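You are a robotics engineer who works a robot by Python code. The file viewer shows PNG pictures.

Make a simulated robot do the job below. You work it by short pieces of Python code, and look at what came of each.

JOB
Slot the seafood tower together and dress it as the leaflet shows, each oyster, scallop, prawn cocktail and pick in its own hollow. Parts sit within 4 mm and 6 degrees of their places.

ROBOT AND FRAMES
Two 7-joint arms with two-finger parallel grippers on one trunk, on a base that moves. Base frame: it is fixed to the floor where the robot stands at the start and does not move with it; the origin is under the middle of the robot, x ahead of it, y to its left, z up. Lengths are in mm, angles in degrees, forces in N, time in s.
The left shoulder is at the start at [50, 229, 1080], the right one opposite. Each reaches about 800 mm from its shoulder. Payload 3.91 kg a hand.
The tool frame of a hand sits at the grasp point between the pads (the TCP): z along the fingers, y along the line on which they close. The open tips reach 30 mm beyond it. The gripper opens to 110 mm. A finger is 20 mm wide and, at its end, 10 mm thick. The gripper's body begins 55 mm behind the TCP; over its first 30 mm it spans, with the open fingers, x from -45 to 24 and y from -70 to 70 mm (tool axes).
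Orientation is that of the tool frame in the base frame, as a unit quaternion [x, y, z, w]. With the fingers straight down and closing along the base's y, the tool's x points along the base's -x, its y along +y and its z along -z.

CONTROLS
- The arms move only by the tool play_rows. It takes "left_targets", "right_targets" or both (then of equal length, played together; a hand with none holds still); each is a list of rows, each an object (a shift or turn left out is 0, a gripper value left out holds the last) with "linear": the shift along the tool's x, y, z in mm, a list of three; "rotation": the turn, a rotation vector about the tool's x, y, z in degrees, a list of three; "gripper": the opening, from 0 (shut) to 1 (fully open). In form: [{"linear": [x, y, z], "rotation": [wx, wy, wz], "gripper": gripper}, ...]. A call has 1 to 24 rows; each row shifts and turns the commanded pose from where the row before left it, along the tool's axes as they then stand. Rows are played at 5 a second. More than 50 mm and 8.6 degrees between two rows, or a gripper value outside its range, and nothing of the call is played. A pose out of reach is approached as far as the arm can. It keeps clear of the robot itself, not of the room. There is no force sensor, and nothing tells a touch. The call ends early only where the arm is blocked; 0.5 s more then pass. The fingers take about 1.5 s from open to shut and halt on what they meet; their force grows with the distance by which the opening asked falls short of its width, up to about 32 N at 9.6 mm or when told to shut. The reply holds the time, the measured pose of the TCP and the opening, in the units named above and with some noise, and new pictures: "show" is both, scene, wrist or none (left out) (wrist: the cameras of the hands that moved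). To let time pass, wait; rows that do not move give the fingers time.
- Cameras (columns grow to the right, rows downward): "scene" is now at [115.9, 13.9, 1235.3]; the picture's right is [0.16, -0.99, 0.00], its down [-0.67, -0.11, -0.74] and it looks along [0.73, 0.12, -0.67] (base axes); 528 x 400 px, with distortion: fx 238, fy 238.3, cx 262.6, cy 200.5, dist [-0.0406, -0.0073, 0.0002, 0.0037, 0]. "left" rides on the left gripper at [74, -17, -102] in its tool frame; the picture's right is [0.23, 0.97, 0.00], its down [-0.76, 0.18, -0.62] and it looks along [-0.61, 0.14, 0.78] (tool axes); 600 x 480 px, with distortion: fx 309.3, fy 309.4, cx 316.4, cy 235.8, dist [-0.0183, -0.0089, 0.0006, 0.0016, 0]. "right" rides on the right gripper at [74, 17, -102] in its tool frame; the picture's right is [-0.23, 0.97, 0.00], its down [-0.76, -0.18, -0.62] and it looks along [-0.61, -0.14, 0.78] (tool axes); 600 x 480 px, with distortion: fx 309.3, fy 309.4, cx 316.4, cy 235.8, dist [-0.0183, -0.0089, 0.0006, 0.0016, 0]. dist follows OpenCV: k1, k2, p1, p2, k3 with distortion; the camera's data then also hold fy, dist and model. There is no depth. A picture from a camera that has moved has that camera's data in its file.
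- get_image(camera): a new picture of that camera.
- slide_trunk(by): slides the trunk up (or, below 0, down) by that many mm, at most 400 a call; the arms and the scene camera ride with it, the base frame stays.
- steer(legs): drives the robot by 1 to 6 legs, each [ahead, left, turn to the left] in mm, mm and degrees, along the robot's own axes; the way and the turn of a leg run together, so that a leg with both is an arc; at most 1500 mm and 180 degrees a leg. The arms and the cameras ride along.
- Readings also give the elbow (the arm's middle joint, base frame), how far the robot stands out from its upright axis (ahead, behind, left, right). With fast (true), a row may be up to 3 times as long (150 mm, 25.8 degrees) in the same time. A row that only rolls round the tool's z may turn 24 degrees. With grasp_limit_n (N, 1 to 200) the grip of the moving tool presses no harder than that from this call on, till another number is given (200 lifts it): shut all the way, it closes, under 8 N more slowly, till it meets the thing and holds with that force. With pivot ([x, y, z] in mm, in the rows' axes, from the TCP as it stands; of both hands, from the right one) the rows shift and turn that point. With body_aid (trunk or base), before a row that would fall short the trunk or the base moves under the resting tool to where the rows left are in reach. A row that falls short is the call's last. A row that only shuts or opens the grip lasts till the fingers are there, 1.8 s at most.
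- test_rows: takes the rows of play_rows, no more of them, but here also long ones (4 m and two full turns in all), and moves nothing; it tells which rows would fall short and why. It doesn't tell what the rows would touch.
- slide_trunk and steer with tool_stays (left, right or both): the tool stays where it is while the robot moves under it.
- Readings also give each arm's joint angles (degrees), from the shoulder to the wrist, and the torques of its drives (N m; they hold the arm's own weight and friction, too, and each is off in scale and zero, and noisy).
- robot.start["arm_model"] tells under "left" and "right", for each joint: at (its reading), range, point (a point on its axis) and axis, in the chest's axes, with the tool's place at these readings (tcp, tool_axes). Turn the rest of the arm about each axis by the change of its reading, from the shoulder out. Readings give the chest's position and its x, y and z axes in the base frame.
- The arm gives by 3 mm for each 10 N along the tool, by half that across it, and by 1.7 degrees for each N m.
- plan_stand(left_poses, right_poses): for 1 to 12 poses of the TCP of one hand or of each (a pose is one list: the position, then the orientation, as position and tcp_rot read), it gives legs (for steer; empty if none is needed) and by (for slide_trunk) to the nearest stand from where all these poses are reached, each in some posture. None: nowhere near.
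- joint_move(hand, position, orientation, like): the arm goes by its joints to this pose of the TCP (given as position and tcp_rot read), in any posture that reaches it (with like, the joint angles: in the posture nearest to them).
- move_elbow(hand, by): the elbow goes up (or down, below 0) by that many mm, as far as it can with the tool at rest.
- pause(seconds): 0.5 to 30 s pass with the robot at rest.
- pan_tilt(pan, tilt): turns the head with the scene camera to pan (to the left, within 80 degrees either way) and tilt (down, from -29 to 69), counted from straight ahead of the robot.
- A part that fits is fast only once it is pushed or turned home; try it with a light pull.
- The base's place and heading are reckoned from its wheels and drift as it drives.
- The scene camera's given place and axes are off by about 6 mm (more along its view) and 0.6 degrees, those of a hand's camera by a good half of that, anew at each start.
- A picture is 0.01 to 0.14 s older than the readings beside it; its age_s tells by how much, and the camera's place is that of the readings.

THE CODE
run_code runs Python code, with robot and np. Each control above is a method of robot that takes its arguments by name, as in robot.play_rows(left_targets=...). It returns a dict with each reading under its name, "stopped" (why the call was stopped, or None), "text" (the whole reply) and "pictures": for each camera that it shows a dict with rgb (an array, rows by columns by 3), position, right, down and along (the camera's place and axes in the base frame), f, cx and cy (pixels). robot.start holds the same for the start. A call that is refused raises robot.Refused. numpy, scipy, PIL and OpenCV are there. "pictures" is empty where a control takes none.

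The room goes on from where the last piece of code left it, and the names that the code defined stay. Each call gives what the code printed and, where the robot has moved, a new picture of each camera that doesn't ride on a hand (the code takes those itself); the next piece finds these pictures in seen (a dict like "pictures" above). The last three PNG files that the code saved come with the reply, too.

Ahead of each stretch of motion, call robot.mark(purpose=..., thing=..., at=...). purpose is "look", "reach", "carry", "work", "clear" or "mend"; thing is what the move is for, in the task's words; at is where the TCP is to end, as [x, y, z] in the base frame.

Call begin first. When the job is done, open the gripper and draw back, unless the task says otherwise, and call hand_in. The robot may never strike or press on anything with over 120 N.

Request:
begin()

```text
The code runs in /workdir/runs/start0.
time: 0.0
left_position: [370.3, 188.4, 1057.5]
left_tcp_rot: [0.001, 1.0, 0.0, 0.001]
left_gripper_width: 110.1
left_joint angles: [104.0, 48.2, -73.7, 114.3, 110.5, -109.8, 71.1]
left_joint torques: [11.13, -1.6, 5.5, -1.69, 0.01, -0.02, -0.15]
left_elbow: [262.6, 446.6, 1139.4]
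right_position: [405.4, -95.0, 1081.3]
right_tcp_rot: [0.0, 1.0, -0.001, 0.001]
right_gripper_width: 109.8
right_joint angles: [114.4, 30.0, -85.1, 99.2, -65.9, 102.9, -107.1]
right_joint torques: [11.31, 0.54, 7.45, -1.05, 0.09, 0.07, 0.13]
right_elbow: [303.5, -366.9, 1195.7]
trunk travel left (down, up): [-300.0, 203.0]
robot x, y, heading: [4.5, -1.9, -0.1]
stands out: [451.0, 295.0, 513.0, 427.0]
chest position: [-0.1, 0.2, 1080.2]
chest axes: [[1.0, 0.0, 0.0], [0.0, 1.0, 0.0], [0.0, 0.0, 1.0]]
head pan, tilt: [9.1, 42.3]
at 0 s; pictures: scene
```

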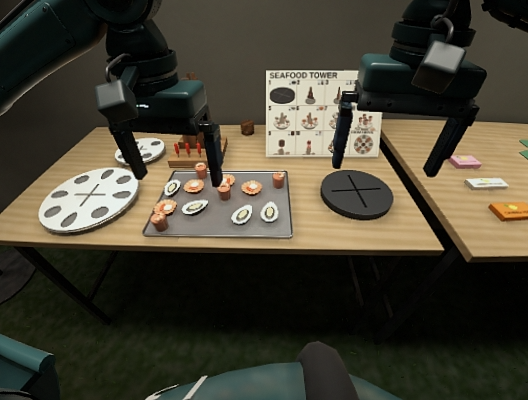

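```python
from PIL import Image
import cv2, json
print(robot.start.keys())
print({k:v for k,v in robot.start.items() if k not in ('pictures','text')})
for c in ['scene','left','right']:
    r=robot.get_image(camera=c)
    p=r['pictures'][c]
    print({k:v for k,v in p.items() if k!='rgb'})
    im=Image.fromarray(p['rgb'])
    if c=='scene': im=im.resize((1584,1200),Image.LANCZOS)
    else: im=im.resize((1200,960),Image.LANCZOS)
    im.save(c+'.png')
    globals()['p0_'+c]=p
```

```text
dict_keys(['stopped', 'text', 'time', 'left_position', 'left_tcp_rot', 'left_gripper_width', 'left_joint angles', 'left_joint torques', 'left_elbow', 'right_position', 'right_tcp_rot', 'right_gripper_width', 'right_joint angles', 'right_joint torques', 'right_elbow', 'trunk travel left (down, up)', 'robot x, y, heading', 'stands out', 'chest position', 'chest axes', 'head pan, tilt', 'pictures', 'arm_model'])
{'stopped': None, 'time': 0.0, 'left_position': [370.3, 188.4, 1057.5], 'left_tcp_rot': [0.001, 1.0, 0.0, 0.001], 'left_gripper_width': 110.1, 'left_joint angles': [104.0, 48.2, -73.7, 114.3, 110.5, -109.8, 71.1], 'left_joint torques': [11.13, -1.6, 5.5, -1.69, 0.01, -0.02, -0.15], 'left_elbow': [262.6, 446.6, 1139.4], 'right_position': [405.4, -95.0, 1081.3], 'right_tcp_rot': [0.0, 1.0, -0.001, 0.001], 'right_gripper_width': 109.8, 'right_joint angles': [114.4, 30.0, -85.1, 99.2, -65.9, 102.9, -107.1], 'right_joint torques': [11.31, 0.54, 7.45, -1.05, 0.09, 0.07, 0.13], 'right_elbow': [303.5, -366.9, 1195.7], 'trunk travel left (down, up)': [-300.0, 203.0], 'robot x, y, heading': [4.5, -1.9, -0.1], 'stands out': [451.0, 295.0, 513.0, 427.0], 'chest position': [-0.1, 0.2, 1080.2], 'chest axes': [[1.0, 0.0, 0.0], [0.0, 1.0, 0.0], [0.0, 0.0, 1.0]], 'head pan, tilt': [9.1, 42.3], 'arm_model':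 {'left': {'at': [104.0, 48.21, -73.71, 114.29, 110.55, -109.84, 71.11], 'range': [[-66.0, 170.0], [-23.0, 147.0], [-147.0, 147.0], [2.0, 144.0], [-164.0, 164.0], [-115.0, 115.0], [-172.0, 172.0]], 'point': [[50.0, 164.6, 0.0], [50.0, 229.0, 0.0], [110.1, 298.3, 15.0], [263.0, 447.3, 58.9], [309.2, 370.2, 98.1], [371.4, 188.7, 167.3], [371.4, 188.7, 112.3]], 'axis': [[0.0, -1.0, 0.0], [-0.242, 0.0, 0.9703], [-0.6466, -0.7456, -0.1612], [0.4351, -0.1869, -0.8808], [-0.305, 0.8898, -0.3395], [-0.946, -0.3243, 0.0], [0.0, 0.0001, 1.0]], 'slides': [False, False, False, False, False, False, False], 'tcp': [371.4, 188.7, -22.7], 'tool_axes': [[-1.0, -0.0006, 0.0], [-0.0006, 1.0, -0.0001], [0.0, -0.0001, -1.0]]}, 'right': {'at': [114.38, 30.04, -85.06, 99.22, -65.89, 102.9, -107.08], 'range': [[-66.0, 170.0], [-23.0, 147.0], [-147.0, 147.0], [2.0, 144.0], [-164.0, 164.0], [-115.0, 115.0], [-172.0, 172.0]], 'point': [[50.0, -164.6, 0.0], [50.0, -229.0, 0.0], [123.3, -275.6, 33.2], [302.8, -367.0, 116.5], [347.2, -284.6, 145.9], [405.8, -94.6, 191.5], [405.8, -94.6, 136.5]], 'axis': [[0.0, -1.0, 0.0], [0.4128, 0.0, -0.9108], [0.7885, -0.5007, 0.3573], [-0.4505, -0.0746, 0.8896], [0.287, 0.9315, 0.2234], [-0.9557, 0.2944, -0.0001], [0.0002, 0.0001, -1.0]], 'slides': [False, False, False, False, False, False, False], 'tcp': [405.8, -94.6, 1.5], 'tool_axes': [[-1.0, 0.0008, -0.0002], [0.0008, 1.0, 0.0001], [0.0002, 0.0001, -1.0]]}}}
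{'position': array([ 115.9,   13.9, 1235.3]), 'right': array([ 0.1581, -0.9874,  0.    ]), 'down': array([-0.6651, -0.1065, -0.7391]), 'along': array([ 0.7298,  0.1169, -0.6735]), 'f': 238.0, 'cx': 262.6, 'cy': 200.5, 'fy': 238.3, 'dist': array([-0.0406, -0.0073,  0.0002,  0.0037,  0.    ]), 'model': 'radial', 'age_s': 0.102}
{'position': array([ 298.3,  172.2, 1160.9]), 'right': array([-2.281e-01,  9.736e-01,  1.000e-04]), 'down': array([0.7611, 0.1782, 0.6237]), 'along': array([ 0.6072,  0.1424, -0.7817]), 'f': 309.3, 'cx': 316.4, 'cy': 235.8, 'fy': 309.4, 'dist': array([-0.0183, -0.0089,  0.0006,  0.0016,  0.    ]), 'model': 'radial', 'age_s': 0.099}
{'position': array([ 332.7,  -78.1, 1182.5]), 'right': array([ 0.2274,  0.9739, -0.0018]), 'down': array([ 0.7623, -0.1769,  0.6227]), 'along': array([ 0.606 , -0.143 , -0.7825]), 'f': 309.3, 'cx': 316.4, 'cy': 235.8, 'fy': 309.4, 'dist': array([-0.0183, -0.0089,  0.0006,  0.0016,  0.    ]), 'model': 'radial', 'age_s': 0.087}
at 0 s; pictures: scene.png, left.png, right.png
```

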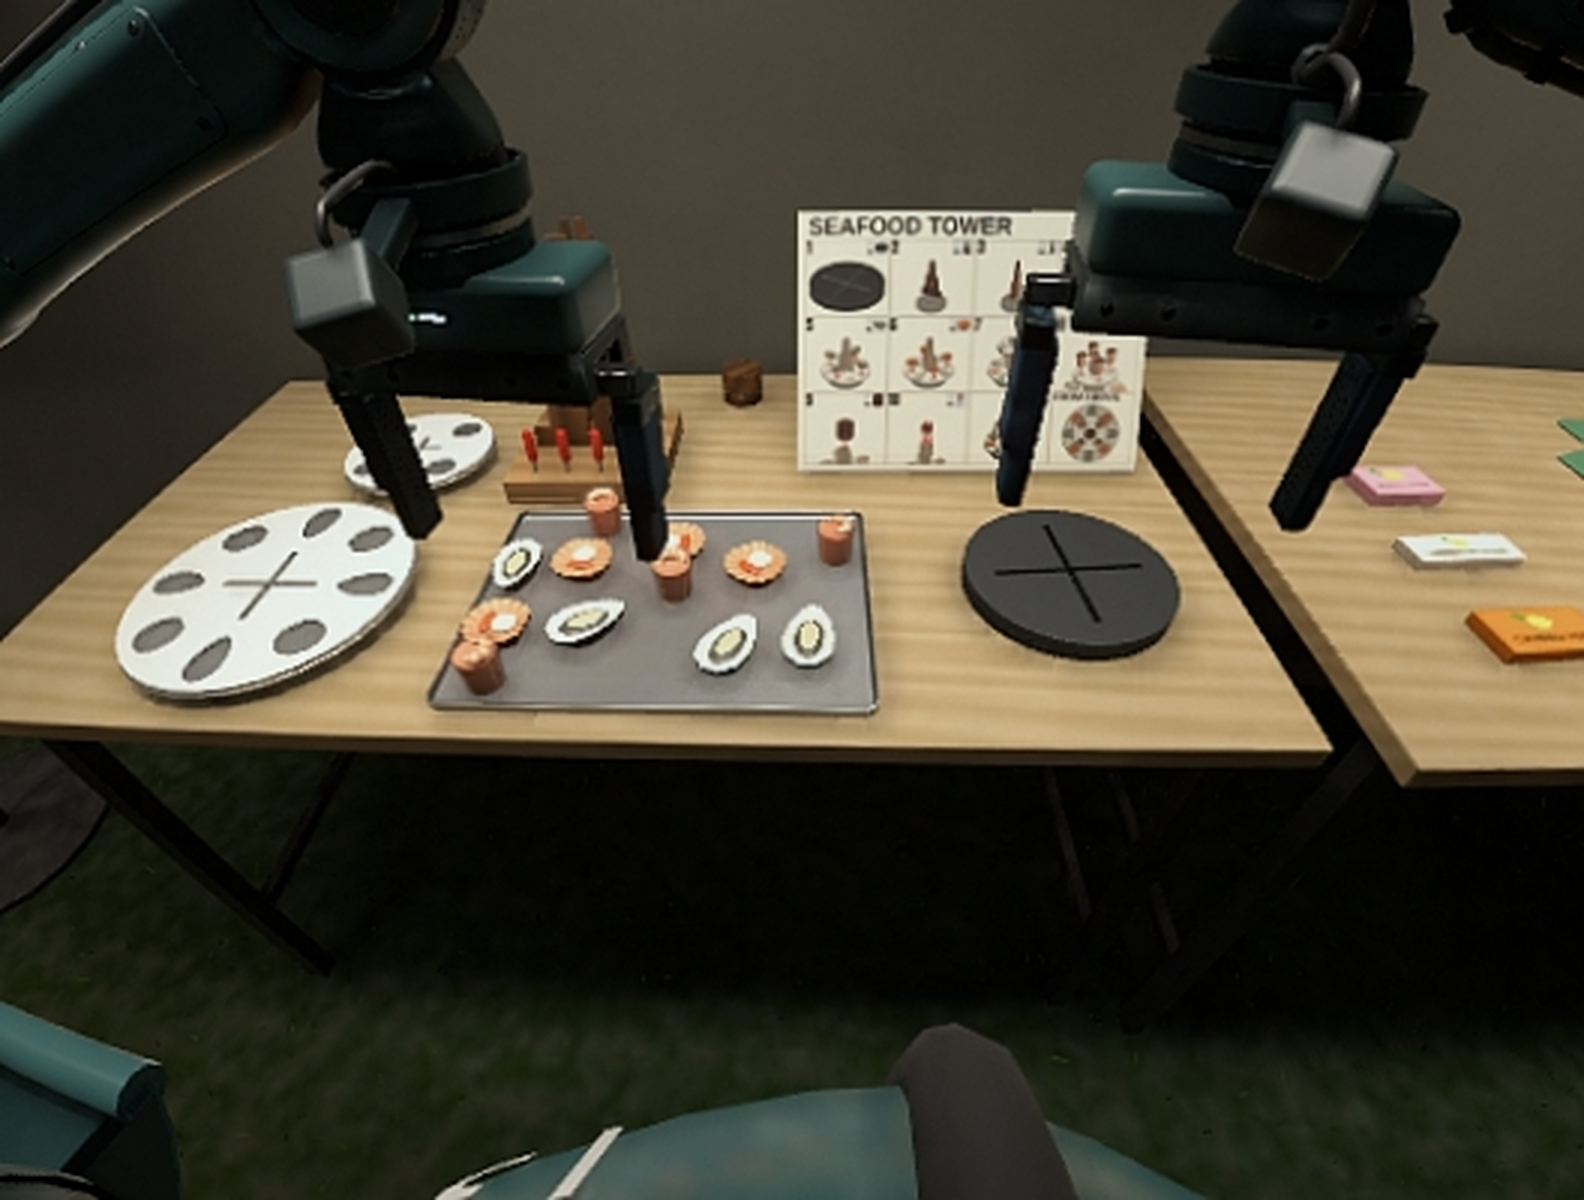

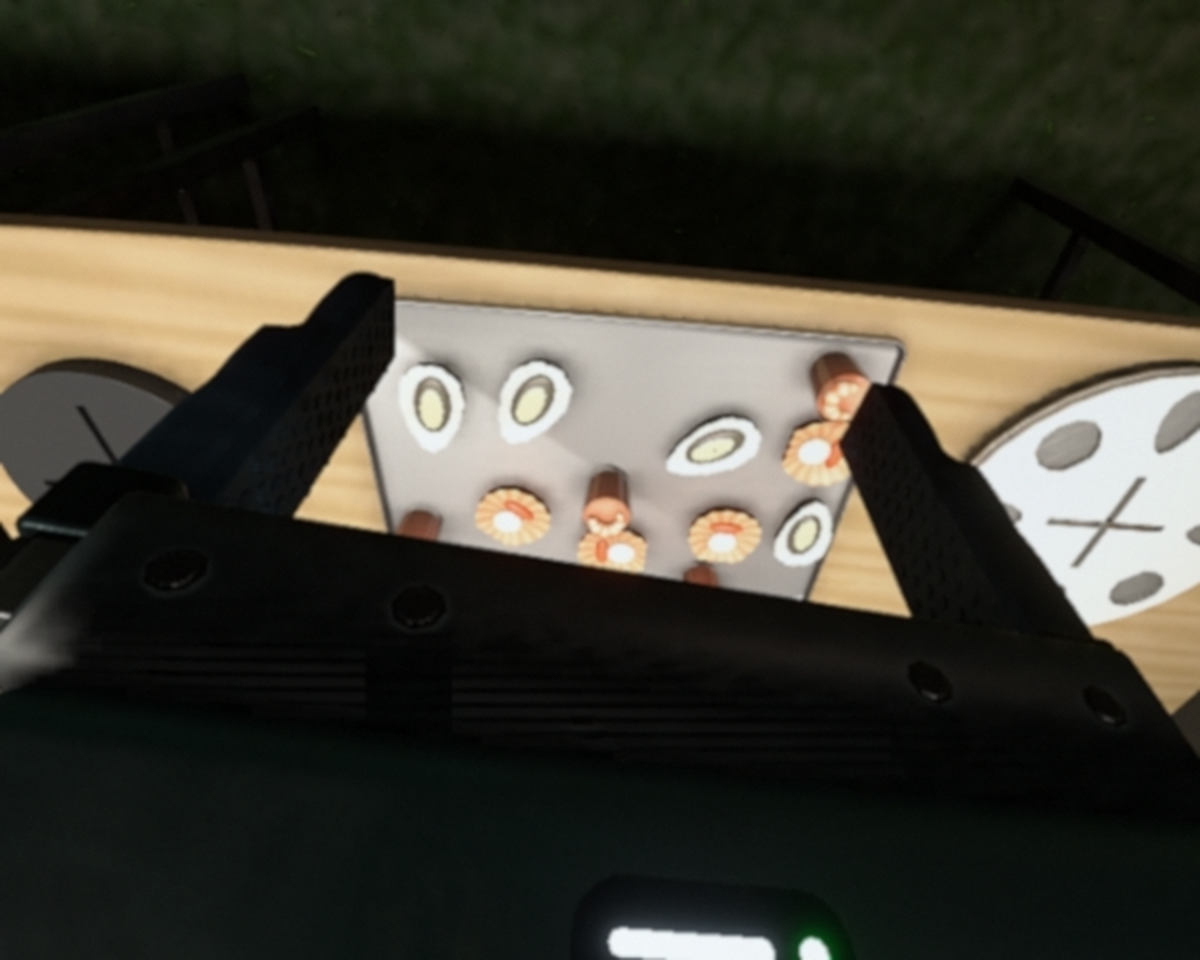

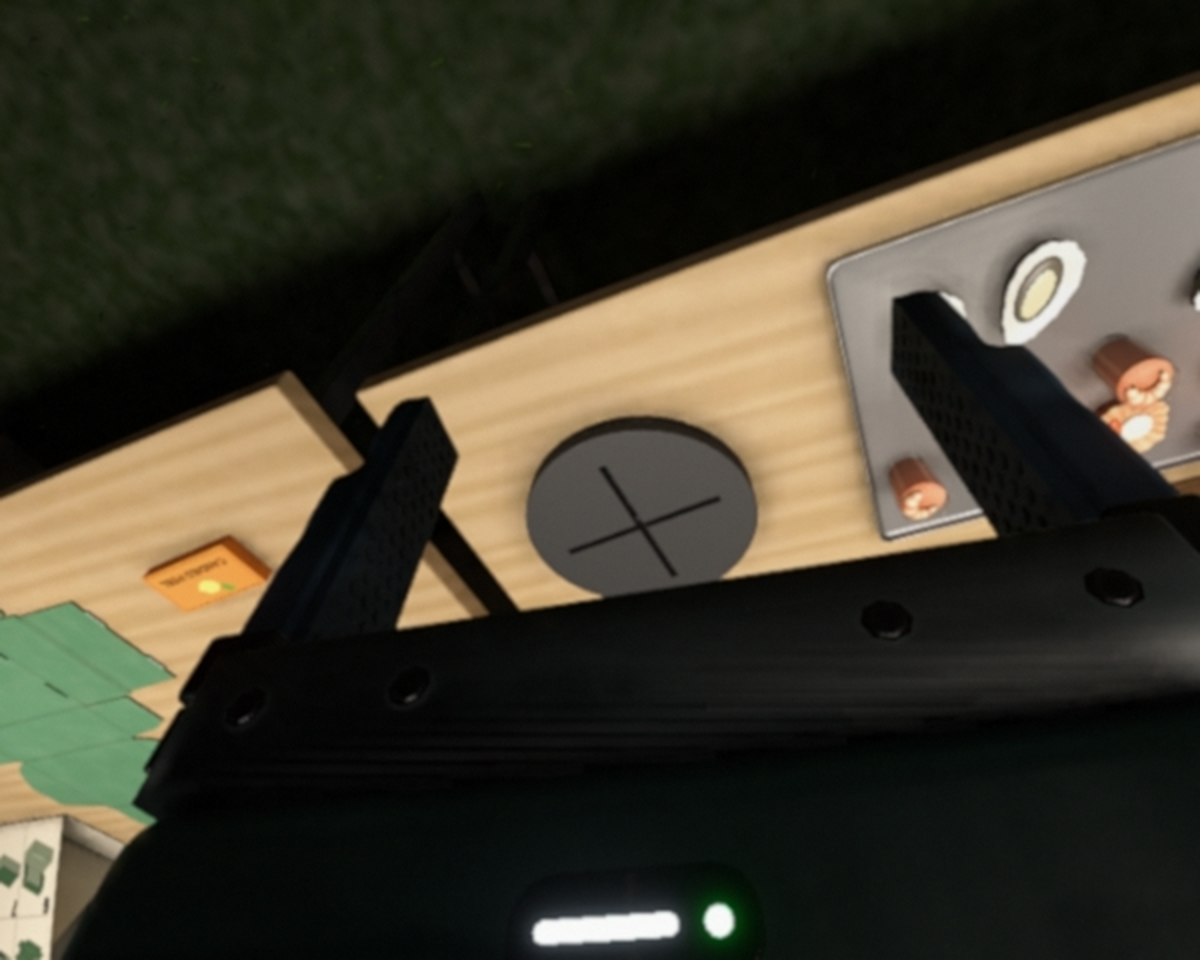

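```python
from scipy.spatial.transform import Rotation as Rot
from scipy.optimize import least_squares
np.set_printoptions(precision=2,suppress=True,linewidth=160)
def K(p): return np.array([[p['f'],0,p['cx']],[0,p.get('fy',p['f']),p['cy']],[0,0,1.]])
def RC(p): return np.array([p['right'],p['down'],p['along']]).T
def ray(p,uv):
    uv=np.array(uv,float).reshape(-1,1,2)
    n=cv2.undistortPointsIter(uv,K(p),np.array(p['dist'],float),None,None,(3,50,1e-9)).reshape(-1,2)
    d=np.c_[n,np.ones(len(n))]@RC(p).T
    return d/np.linalg.norm(d,axis=1)[:,None]
def onz(p,uv,z):
    d=ray(p,uv); o=np.array(p['position'])
    r=o+d*((z-o[2])/d[:,2])[:,None]
    return r[0] if np.ndim(uv)==1 else r
def proj(p,X):
    X=np.array(X,float); s=X.shape
    c=(X.reshape(-1,3)-p['position'])@RC(p)
    x=c[:,0]/c[:,2];y=c[:,1]/c[:,2]
    k1,k2,p1,p2,k3=p['dist']; r2=x*x+y*y
    f=1+k1*r2+k2*r2*r2+k3*r2**3
    xd=x*f+2*p1*x*y+p2*(r2+2*x*x); yd=y*f+p1*(r2+2*y*y)+2*p2*x*y
    uv=np.c_[p['f']*xd+p['cx'],p.get('fy',p['f'])*yd+p['cy']]
    uv[(c[:,2]<=1)|(r2>4)]=-1e4
    return uv.reshape(s[:-1]+(2,))
def tri(obs):
    A=np.zeros((3,3));b=np.zeros(3)
    for p,uv in obs:
        d=ray(p,uv)[0];M=np.eye(3)-np.outer(d,d);A+=M;b+=M@p['position']
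    X=np.linalg.solve(A,b)
    return X,[np.round(proj(p,X)-np.array(uv),1) for p,uv in obs]
def crop(p,box,s=6,name='crop.png',grid=10,gamma=1.0):
    rgb=p['rgb'] if isinstance(p,dict) else p
    x0,y0,x1,y1=box
    im=rgb[y0:y1,x0:x1].astype(np.float32)
    if gamma!=1: im=255*(im/255)**gamma
    im=np.clip(cv2.resize(im,None,fx=s,fy=s,interpolation=cv2.INTER_CUBIC),0,255).astype(np.uint8).copy()
    if grid:
        for x in range(-(-x0//grid)*grid,x1,grid):
            X=int((x-x0+.5)*s); cv2.line(im,(X,0),(X,8),(0,255,255),1); cv2.putText(im,str(x),(X-12,20),0,0.38,(0,255,255),1)
        for y in range(-(-y0//grid)*grid,y1,grid):
            Y=int((y-y0+.5)*s); cv2.line(im,(0,Y),(8,Y),(0,255,255),1); cv2.putText(im,str(y),(10,Y+4),0,0.38,(0,255,255),1)
    if name: Image.fromarray(im).save(name)
    return im
def ortho(p,z,xr,yr,s=2,name='ortho.png',grid=50,gamma=1.0):
    # top view: up = +x, left = +y
    xs=np.arange(xr[1],xr[0],-1/s); ys=np.arange(yr[1],yr[0],-1/s)
    Y,X=np.meshgrid(ys,xs)
    uv=proj(p,np.stack([X,Y,np.full_like(X,z)],-1)).astype(np.float32)
    im=cv2.remap(p['rgb'].astype(np.float32),uv[...,0],uv[...,1],cv2.INTER_CUBIC)
    im=np.clip(im,0,255)
    if gamma!=1: im=255*(im/255)**gamma
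    im=im.astype(np.uint8).copy()
    if grid:
        for x in range(int(-(-xr[0]//grid)*grid),int(xr[1]),grid):
            r=int(round((xr[1]-x)*s)); cv2.putText(im,str(x),(2,r+4),0,0.4,(0,255,255),1)
            for y in range(int(-(-yr[0]//grid)*grid),int(yr[1]),grid):
                c=int(round((yr[1]-y)*s)); cv2.drawMarker(im,(c,r),(0,255,255),0,5,1)
        for y in range(int(-(-yr[0]//grid)*grid),int(yr[1]),grid):
            c=int(round((yr[1]-y)*s)); cv2.putText(im,str(y),(c-12,12),0,0.4,(0,255,255),1)
    if name: Image.fromarray(im).save(name)
    return im
def avg(cam,n=8):
    ps=[robot.get_image(camera=cam)['pictures'][cam] for i in range(n)]
    p=dict(ps[-1]); p['rgb']=np.mean([q['rgb'].astype(np.float32) for q in ps],0).round().astype(np.uint8)
    for k in ['position','right','down','along']: p[k]=np.mean([q[k] for q in ps],0)
    return p
S0=avg('scene',12);L0=avg('left');R0=avg('right')
print(tri([(S0,(1067/3-.33,570/3-.33)),(R0,(640/2-.25,524/2-.25))]))
print(tri([(S0,(270/3-.33,583/3-.33)),(L0,(1108/2-.25,524/2-.25))]))
print(tri([(S0,(877/3-.33,709/3-.33)),(R0,(830/2-.25,266/2-.25))]))
print(tri([(S0,(430/3-.33,707/3-.33)),(L0,(903/2-.25,344/2-.25))]))
crop(S0,(255,60,395,170),9,'a.png')
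crop(S0,(100,60,270,180),8,'b.png',gamma=.7)
print(robot.get_image(camera='scene')['text'])
```

```text
(array([ 678.24, -160.03,  801.89]), [array([-2. , -1.4]), array([-3.7, -1.6])])
(array([533.91, 596.21, 808.27]), [array([-3.9, -2. ]), array([-7.8, -3.5])])
(array([499.79,   7.48, 779.92]), [array([-2.2, -2.2]), array([-5.1, -2.5])])
(array([465.58, 411.95, 733.64]), [array([-3.7,  0.3]), array([-6.6,  0.8])])
taken
at 0 s; pictures: a.png, b.png
```

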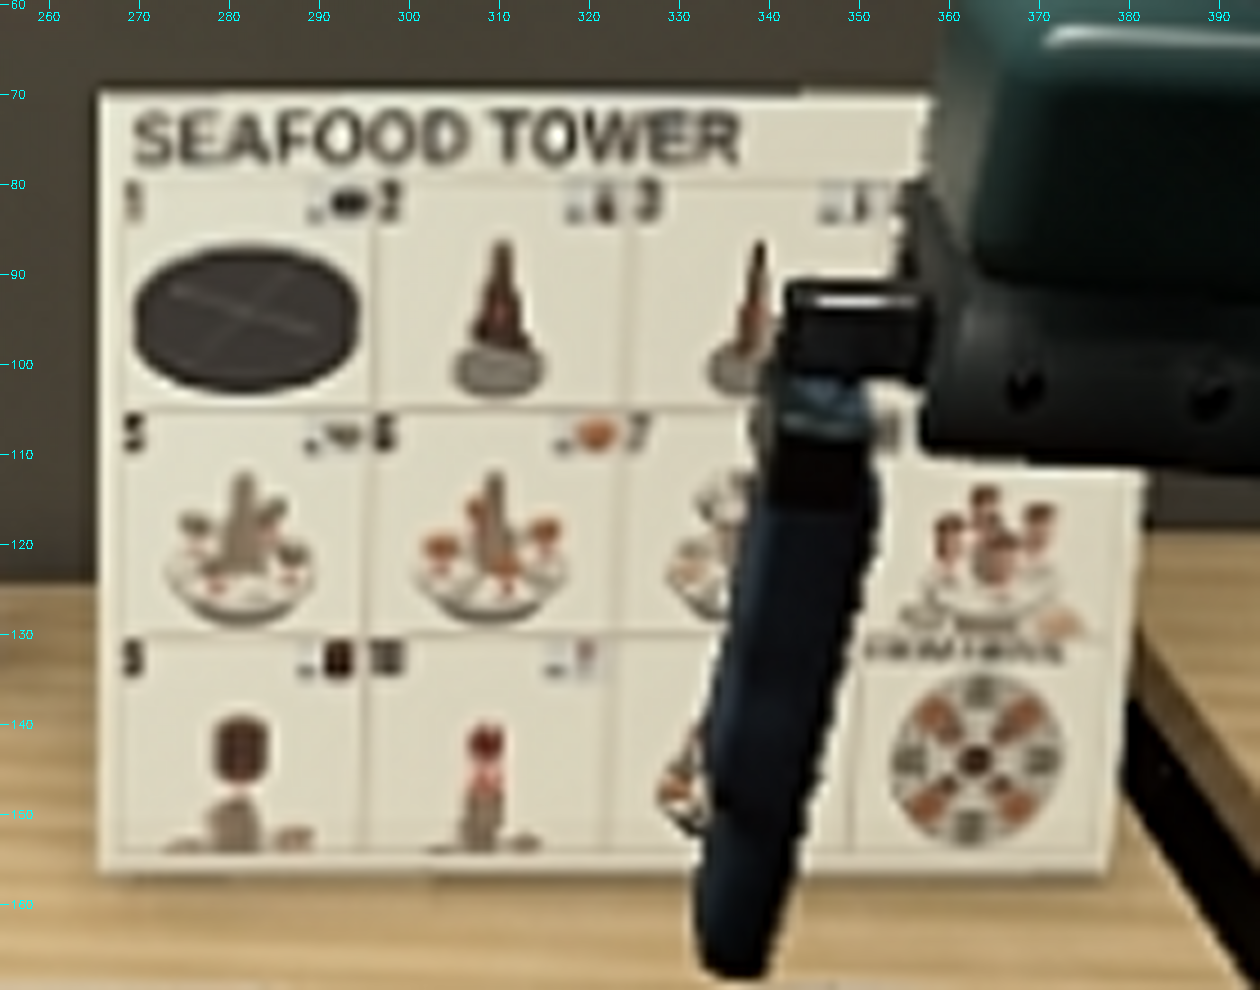

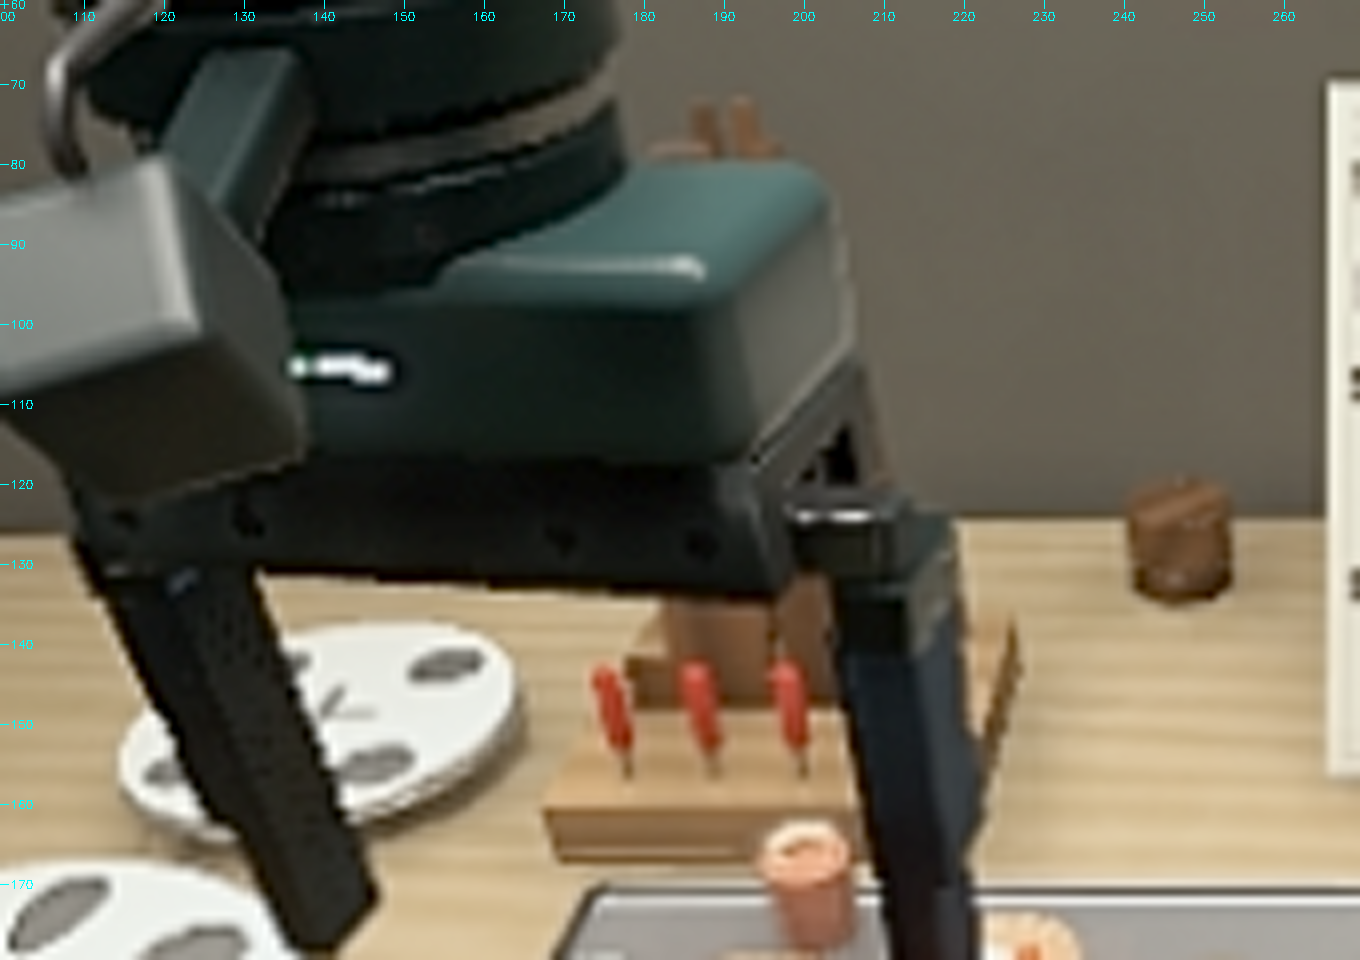

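```python
crop(S0,(30,150,300,250),5,'a.png')
crop(L0,(170,130,600,330),3,'b.png',grid=20)
crop(R0,(160,100,600,320),3,'c.png',grid=20)
```

```text
at 0 s; pictures: a.png, b.png, c.png
```

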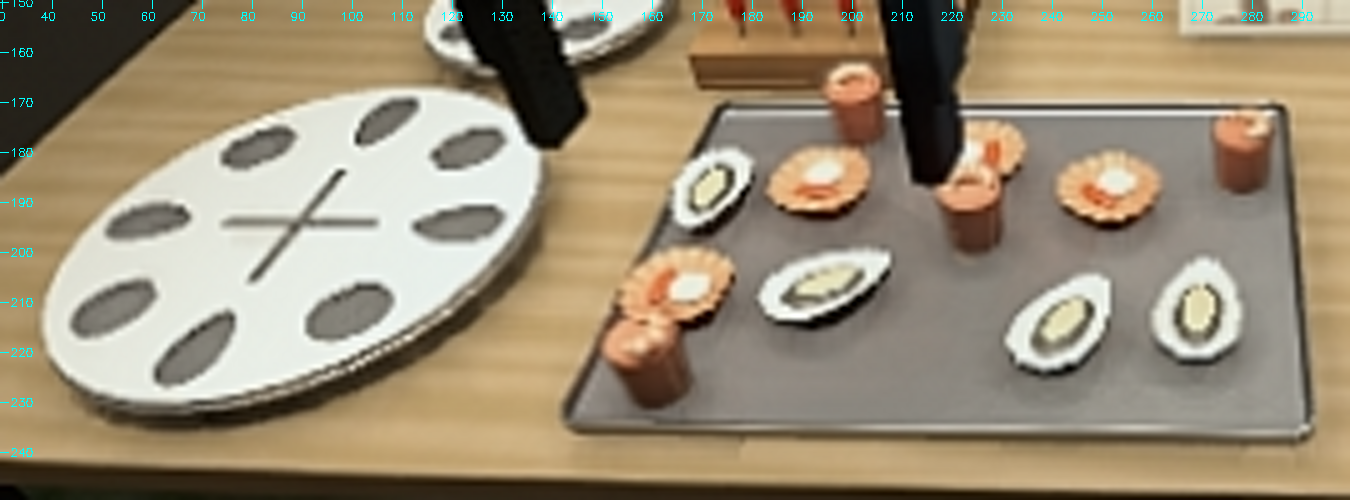

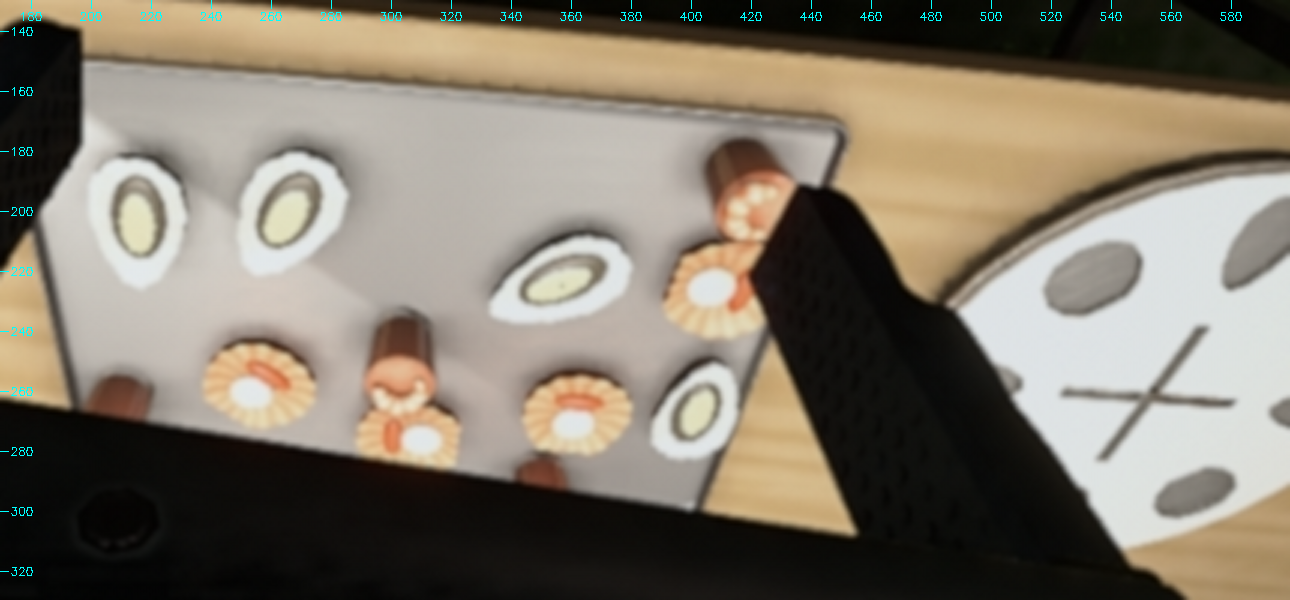

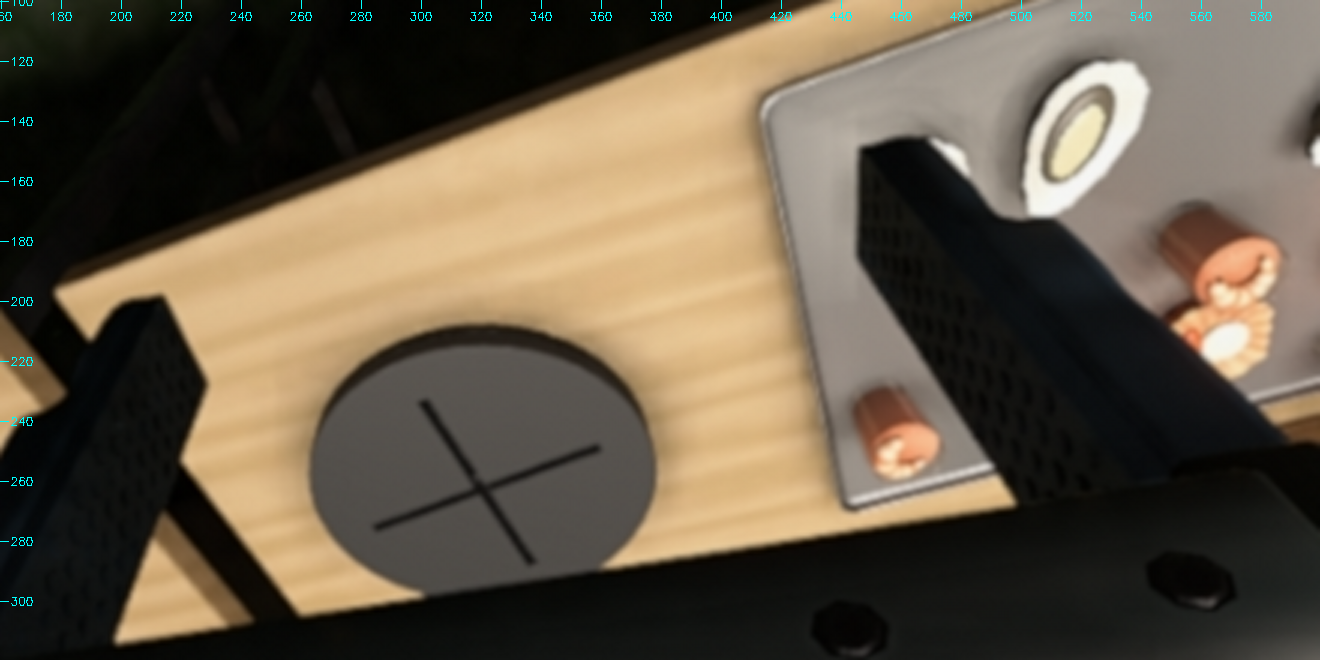

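```python
ortho(S0,780,(350,1250),(-450,850),1,'a.png',100)
ortho(L0,780,(350,850),(-450,850),1,'b.png',100)
ortho(R0,780,(350,850),(-450,850),1,'c.png',100)
```

```text
at 0 s; pictures: a.png, b.png, c.png
```

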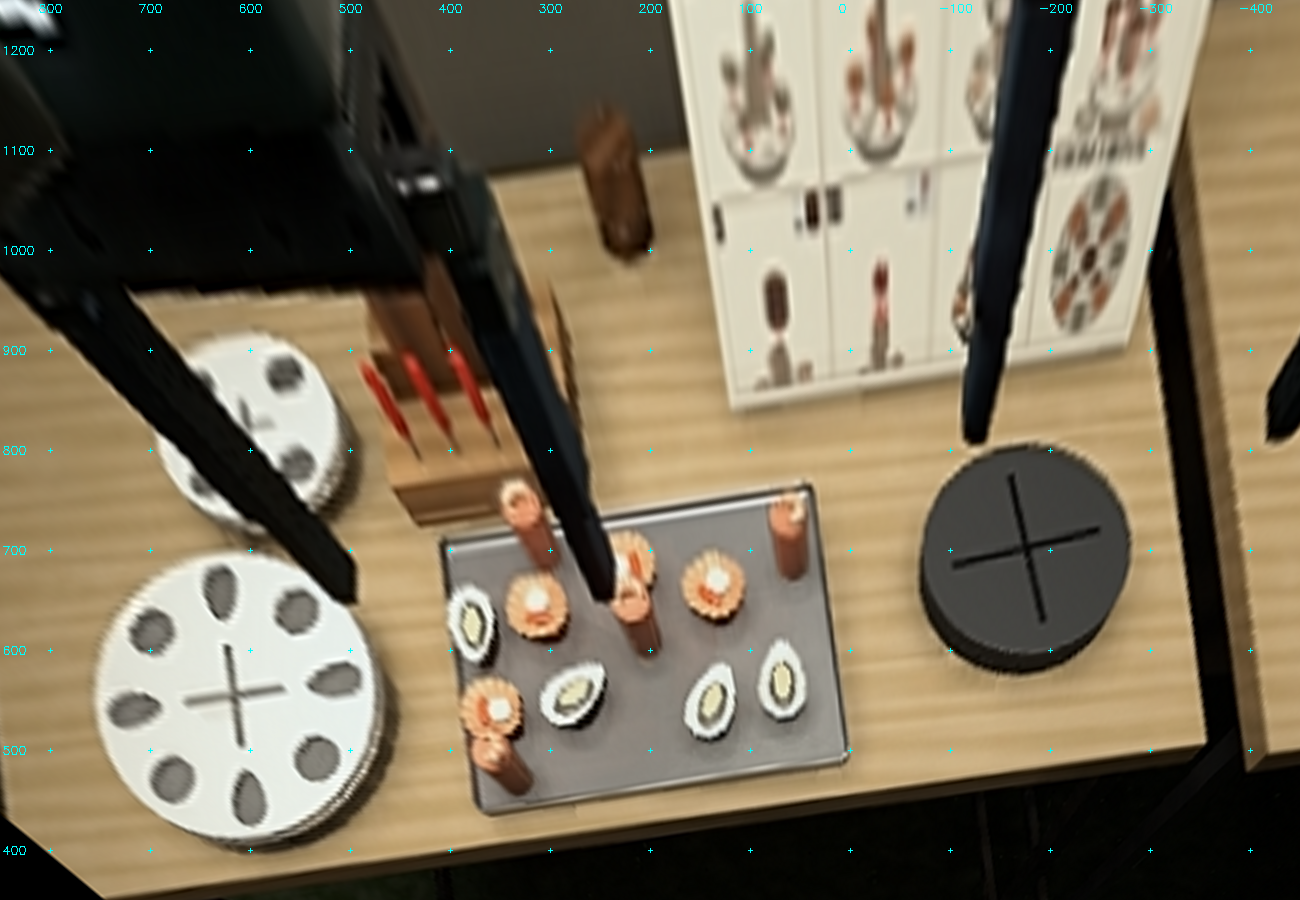

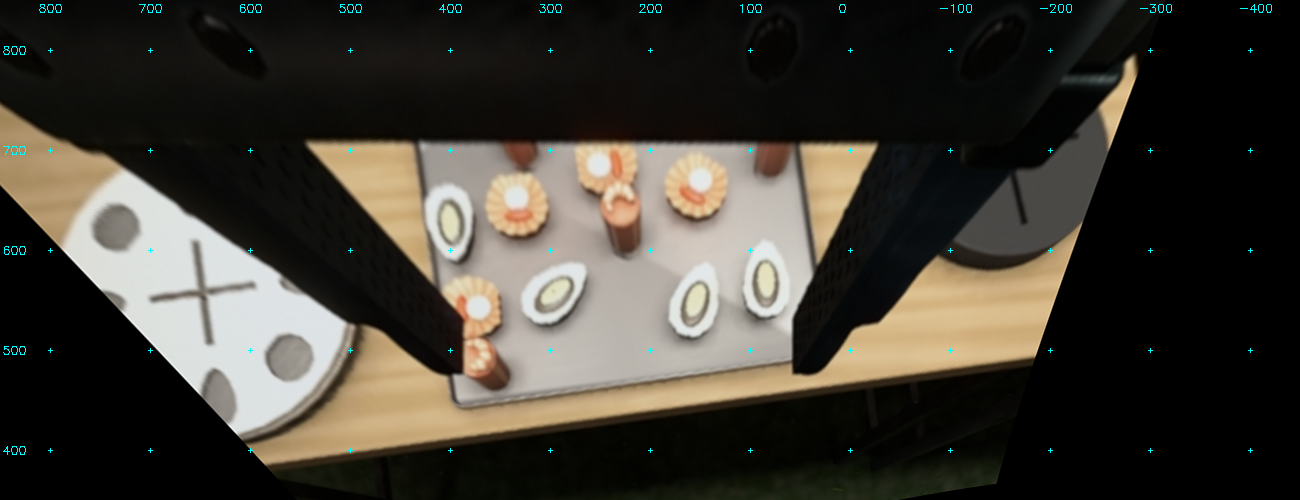

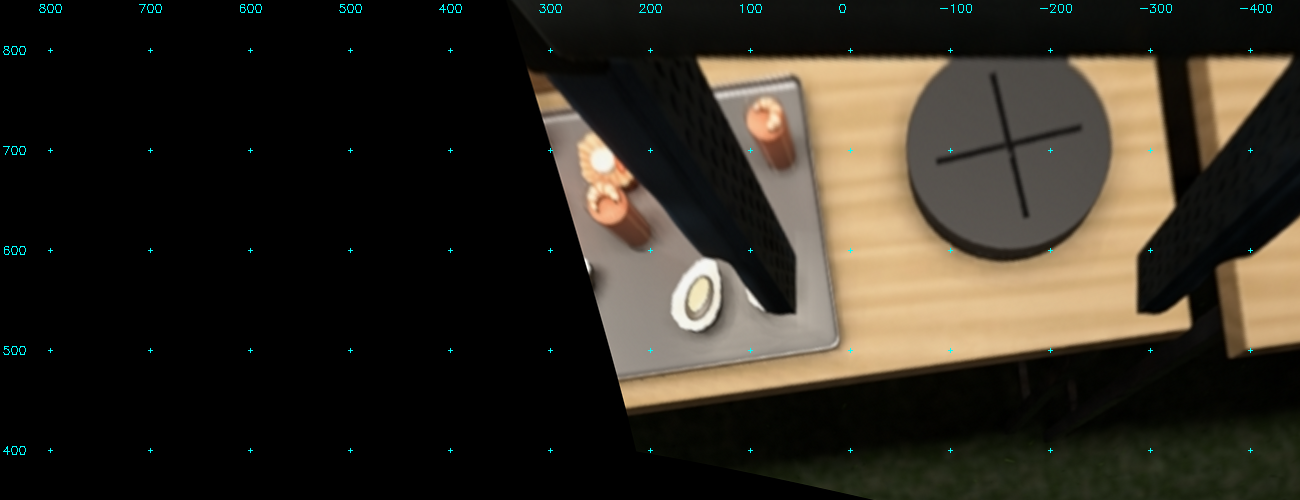

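```python
from scipy.spatial.transform import Slerp
DOWN=Rot.from_quat([0,1,0,0])
def ori(yaw=0,pitch=0,roll=0):
    return Rot.from_euler('z',yaw,degrees=True)*Rot.from_euler('y',-pitch,degrees=True)*DOWN*Rot.from_euler('z',roll,degrees=True)
def state(n=6):
    rs=[robot.get_image(camera='scene') for i in range(n)]
    return rs
r=robot.get_image(camera='scene'); print(r.keys())
CMD={h:[np.array(robot.start[h+'_position']),Rot.from_quat(robot.start[h+'_tcp_rot']),1.0] for h in('left','right')}
def dense(start,wps,blend=40):
    # wps: list of (pos,rot,grip[,vmax]) ; corner-rounded dense path with a cost per sample
    P=[np.array(start[0],float)];Rs=[start[1]];G=[start[2]];V=[None]
    for w in wps:
        P.append(P[-1] if w[0] is None else np.array(w[0],float));Rs.append(Rs[-1] if w[1] is None else w[1])
        G.append(G[-1] if len(w)<3 or w[2] is None else w[2]);V.append(w[3] if len(w)>3 else 45)
    n=len(wps);u=np.linspace(0,n,n*200+1)
    pos=np.stack([np.interp(u,range(n+1),np.array(P)[:,k]) for k in range(3)],1)
    for i in range(1,n):
        a=np.linalg.norm(P[i]-P[i-1]);b=np.linalg.norm(P[i+1]-P[i])
        if a<1e-6 or b<1e-6: continue
        d=min(blend,a*.45,b*.45);ua=d/a;ub=d/b
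        A=P[i]+(P[i-1]-P[i])*ua;B=P[i]+(P[i+1]-P[i])*ub
        m=(u>=i-ua)&(u<=i+ub);t=np.where(u[m]<i,.5*(u[m]-i+ua)/ua,.5+.5*(u[m]-i)/ub)[:,None]
        pos[m]=(1-t)**2*A+2*t*(1-t)*P[i]+t*t*B
    rot=Slerp(range(n+1),Rot.concatenate(Rs))(u);g=np.interp(u,range(n+1),G)
    v=np.array([V[min(n,int(x)+1)] for x in u[:-1]],float)
    dp=np.linalg.norm(np.diff(pos,axis=0),axis=1);da=np.degrees((rot[:-1].inv()*rot[1:]).magnitude())
    c=np.r_[0,np.cumsum(np.maximum(np.maximum(dp/v,da/8.0),np.abs(np.diff(g))/0.15)+1e-9)]
    return pos,rot,g,c
def prof(N):
    w=np.ones(N)
    if N>=3: w[0]=.55;w[-1]=.4
    if N>=6: w[-2]=.8
    return np.cumsum(w)/w.sum(),w.sum()
def needN(C):
    N=1
    while prof(N)[1]<C: N+=1
    return N
def mkrows(start,D,N):
    pos,rot,g,c=D;s=prof(N)[0]*c[-1];rows=[];p,R=start[0],start[1];poses=[]
    for x in s:
        i=min(np.searchsorted(c,x-1e-12),len(c)-1)
        if x>=c[-1]-1e-10:i=len(c)-1
        rows.append(dict(linear=[float(a) for a in R.inv().apply(pos[i]-p)],rotation=[float(a) for a in (R.inv()*rot[i]).as_rotvec(degrees=True)],gripper=float(np.clip(g[i],0,1))))
        p,R=pos[i],rot[i];poses.append([p,R,float(g[i])])
    return rows,poses
def plan(blend=40,minN=1,**hw):
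    Ds={h:dense(CMD[h],w,blend) for h,w in hw.items()}
    N=max(minN,max(needN(D[3][-1]) for D in Ds.values()))
    return {h:mkrows(CMD[h],D,N) for h,D in Ds.items()},N
LAST=[robot.start]
def rep(r,hs=('left','right')):
    for h in hs:
        e=np.array(r[h+'_position'])-CMD[h][0];a=(Rot.from_quat(r[h+'_tcp_rot'])*CMD[h][1].inv()).as_rotvec(degrees=True)
        print(h,'t',r['time'],'pos',r[h+'_position'],'err',e,'rot err',a,'w',r[h+'_gripper_width'],'\n   q',r[h+'_joint angles'],'elb',r[h+'_elbow'],'tq',r[h+'_joint torques'])
    if r['stopped']: print('STOPPED',r['stopped'],r['text'][:400])
def go(blend=40,minN=1,opts={},**hw):
    pl,N=plan(blend,minN,**hw)
    for i in range(0,N,24):
        r=robot.play_rows(**{h+'_targets':pl[h][0][i:i+24] for h in pl},**opts)
        for h in pl: CMD[h]=list(pl[h][1][min(i+24,N)-1])
        LAST[0]=r
        if r['stopped']: break
    rep(r,list(pl));return r
def test(blend=40,**hw):
    pl,N=plan(blend,**hw)
    if N>24:
        pl={h:mkrows(CMD[h],dense(CMD[h],w,blend),24) for h,w in hw.items()}
    r=robot.test_rows(**{h+'_targets':pl[h][0] for h in pl});print(N,r['text'])
    return r
print(onz(S0,(246.5,133),780),onz(S0,(266,156),780),onz(S0,(378,156),780))
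for uv,x in[((190,72),860),((266,70),900),((190,72),900)]:
    d=ray(S0,uv)[0];print(S0['position']+d*(x-S0['position'][0])/d[0])
t=test(right=[((680,-140,1010),ori(10,57),1)],left=[((600,420,1090),ori(-12,42),1)])
```

```text
dict_keys(['stopped', 'text', 'taken', 'pictures'])
[1008.49  224.79  780.  ] [844.36 118.37 780.  ] [ 910.23 -279.84  780.  ]
[ 860.    358.33 1045.59]
[ 900.    129.88 1047.85]
[ 900.    376.84 1035.4 ]
9 every row is in reach
at 0 s; pictures: scene
```

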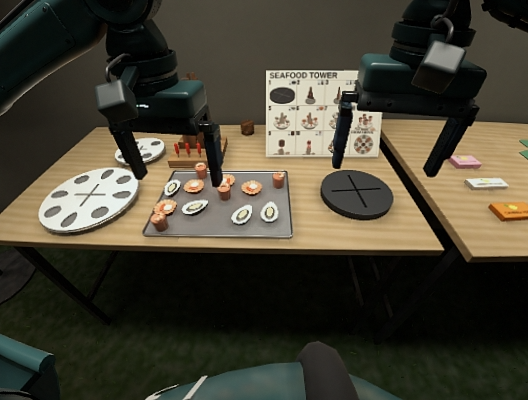

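```python
MNT={}
for h,p in(('left',L0),('right',R0)):
    R=Rot.from_quat(robot.start[h+'_tcp_rot'])
    t=R.inv().apply(p['position']-np.array(robot.start[h+'_position']));M=R.inv().as_matrix()@RC(p)
    print(h,t,M.T);MNT[h]=(t,M)
def camat(h,pos,R):
    p=dict(L0 if h=='left' else R0);t,M=MNT[h];p['position']=np.array(pos)+R.apply(t);A=R.as_matrix()@M
    p['right'],p['down'],p['along']=A.T;return p
lf=[[844,118,780],[910,-280,780],[900,130,1050],[965,-270,1050]]
for pos,R in[((680,-140,1010),ori(10,57)),((670,-130,1030),ori(16,57)),((690,-130,1040),ori(16,55))]:
    print(proj(camat('right',pos,R),lf).round().tolist())
rk=[[860,360,1045],[750,370,800],[1010,225,800],[820,600,800],[850,300,780],[850,440,780]]
for pos,R in[((600,420,1090),ori(-12,42)),((620,380,1100),ori(-5,45)),((640,370,1110),ori(0,45))]:
    print(proj(camat('left',pos,R),rk).round().tolist())
```

```text
left [  71.76  -16.34 -103.54] [[ 0.23  0.97 -0.  ]
 [-0.76  0.18 -0.62]
 [-0.61  0.14  0.78]]
right [  72.5    16.7  -101.38] [[-0.23  0.97  0.  ]
 [-0.76 -0.18 -0.62]
 [-0.6  -0.14  0.78]]
[[529.0, -70.0], [142.0, 36.0], [542.0, 207.0], [216.0, 265.0]]
[[477.0, -59.0], [104.0, 21.0], [492.0, 197.0], [181.0, 257.0]]
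[[486.0, -70.0], [100.0, 10.0], [504.0, 196.0], [176.0, 258.0]]
[[282.0, 227.0], [316.0, -12.0], [247.0, 111.0], [499.0, 59.0], [272.0, 39.0], [371.0, 49.0]]
[[291.0, 205.0], [346.0, -59.0], [240.0, 76.0], [518.0, 42.0], [281.0, -4.0], [388.0, 19.0]]
[[285.0, 191.0], [352.0, -90.0], [225.0, 55.0], [514.0, 33.0], [276.0, -31.0], [385.0, 1.0]]
at 0 s; pictures: none, as the robot has not moved
```

```python
def masks(p):
    g=p['rgb'].astype(int).sum(2); return g
def prev(h,pos,R,pts,name):
    im=(L0 if h=='left' else R0)['rgb'].copy();im=np.clip(255*(im/255.)**.5,0,255).astype(np.uint8)
    uv=proj(camat(h,pos,R),pts)
    for q in uv: cv2.circle(im,tuple(int(a) for a in q),4,(255,0,0),-1)
    return im
A,B,C,Dd=[np.array(x,float) for x in lf]
gridpts=[A+(B-A)*u+(C-A)*v for u in np.linspace(0,1,5) for v in [0,.03,.32,.61,.88,1]]
ims=[prev('right',pos,R,gridpts,0) for pos,R in[((660,-130,1010),ori(17,48)),((680,-130,1000),ori(17,46)),((640,-135,990),ori(17,50)),((660,-130,950),ori(17,55))]]
Image.fromarray(np.vstack([np.hstack(ims[:2]),np.hstack(ims[2:])])).save('a.png')
for pos,R in[((640,390,1090),ori(-5,33)),((660,390,1100),ori(-5,30)),((620,400,1060),ori(-8,38))]:
    print(proj(camat('left',pos,R),rk).round().tolist())
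```

```text
[[273.0, 250.0], [320.0, 4.0], [225.0, 133.0], [486.0, 92.0], [263.0, 57.0], [363.0, 76.0]]
[[273.0, 246.0], [320.0, -4.0], [222.0, 136.0], [487.0, 88.0], [262.0, 55.0], [363.0, 74.0]]
[[275.0, 262.0], [317.0, 14.0], [233.0, 134.0], [495.0, 94.0], [265.0, 63.0], [367.0, 78.0]]
at 0 s; pictures: a.png
```

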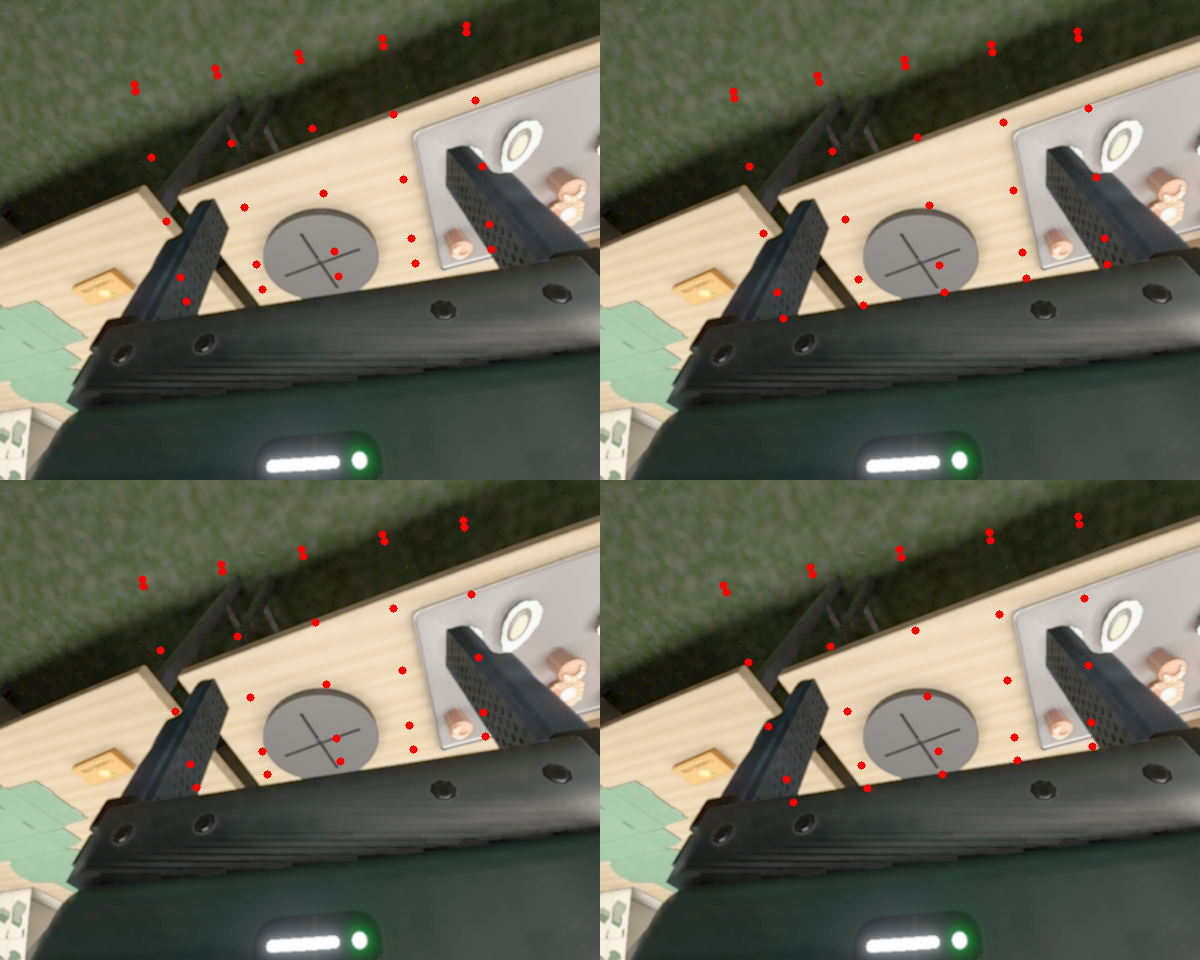

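```python
robot.mark(purpose='look',thing='leaflet',at=[685,-165,975])
r=go(right=[((685,-165,975),ori(17,54),1)],left=[((630,410,1080),ori(-8,35),1)])
def shot(h,n=8):
    p=avg(h,n);p['cam']=h
    if h!='scene':
        p['tcp']=np.array(LAST[0][h+'_position']);p['rot']=Rot.from_quat(LAST[0][h+'_tcp_rot']);p['cmd']=list(CMD[h])
    return p
S1=shot('scene',12);L1=shot('left');R1=shot('right',16)
Image.fromarray(crop(R1,(90,0,560,320),3,None,0)[::-1,::-1]).save('a.png')
Image.fromarray(crop(L1,(130,0,600,320),3,None,0,.8)[::-1,::-1]).save('b.png')
crop(S1,(0,30,400,270),4,'c.png',20)
```

```text
right t 2.3 pos [685.1, -164.9, 972.9] err [ 0.1  0.1 -2.1] rot err [-0.08 -0.02  0.13] w 109.8 
   q [91.6, 37.7, -91.6, 81.3, -120.3, 43.2, -139.6] elb [309.7, -404.4, 1090.0] tq [14.27, 1.13, 8.78, 1.2, -0.35, -0.56, 0.16]
left t 2.3 pos [629.2, 410.1, 1078.6] err [-0.8  0.1 -1.4] rot err [-0.15  0.36 -0.23] w 110.1 
   q [100.4, 53.3, -76.8, 65.6, 84.3, -77.7, 4.2] elb [247.2, 466.3, 1122.4] tq [14.02, -1.73, 6.11, 0.52, -0.15, 0.58, -0.12]
at 2 s; pictures: scene, a.png, b.png, c.png
```

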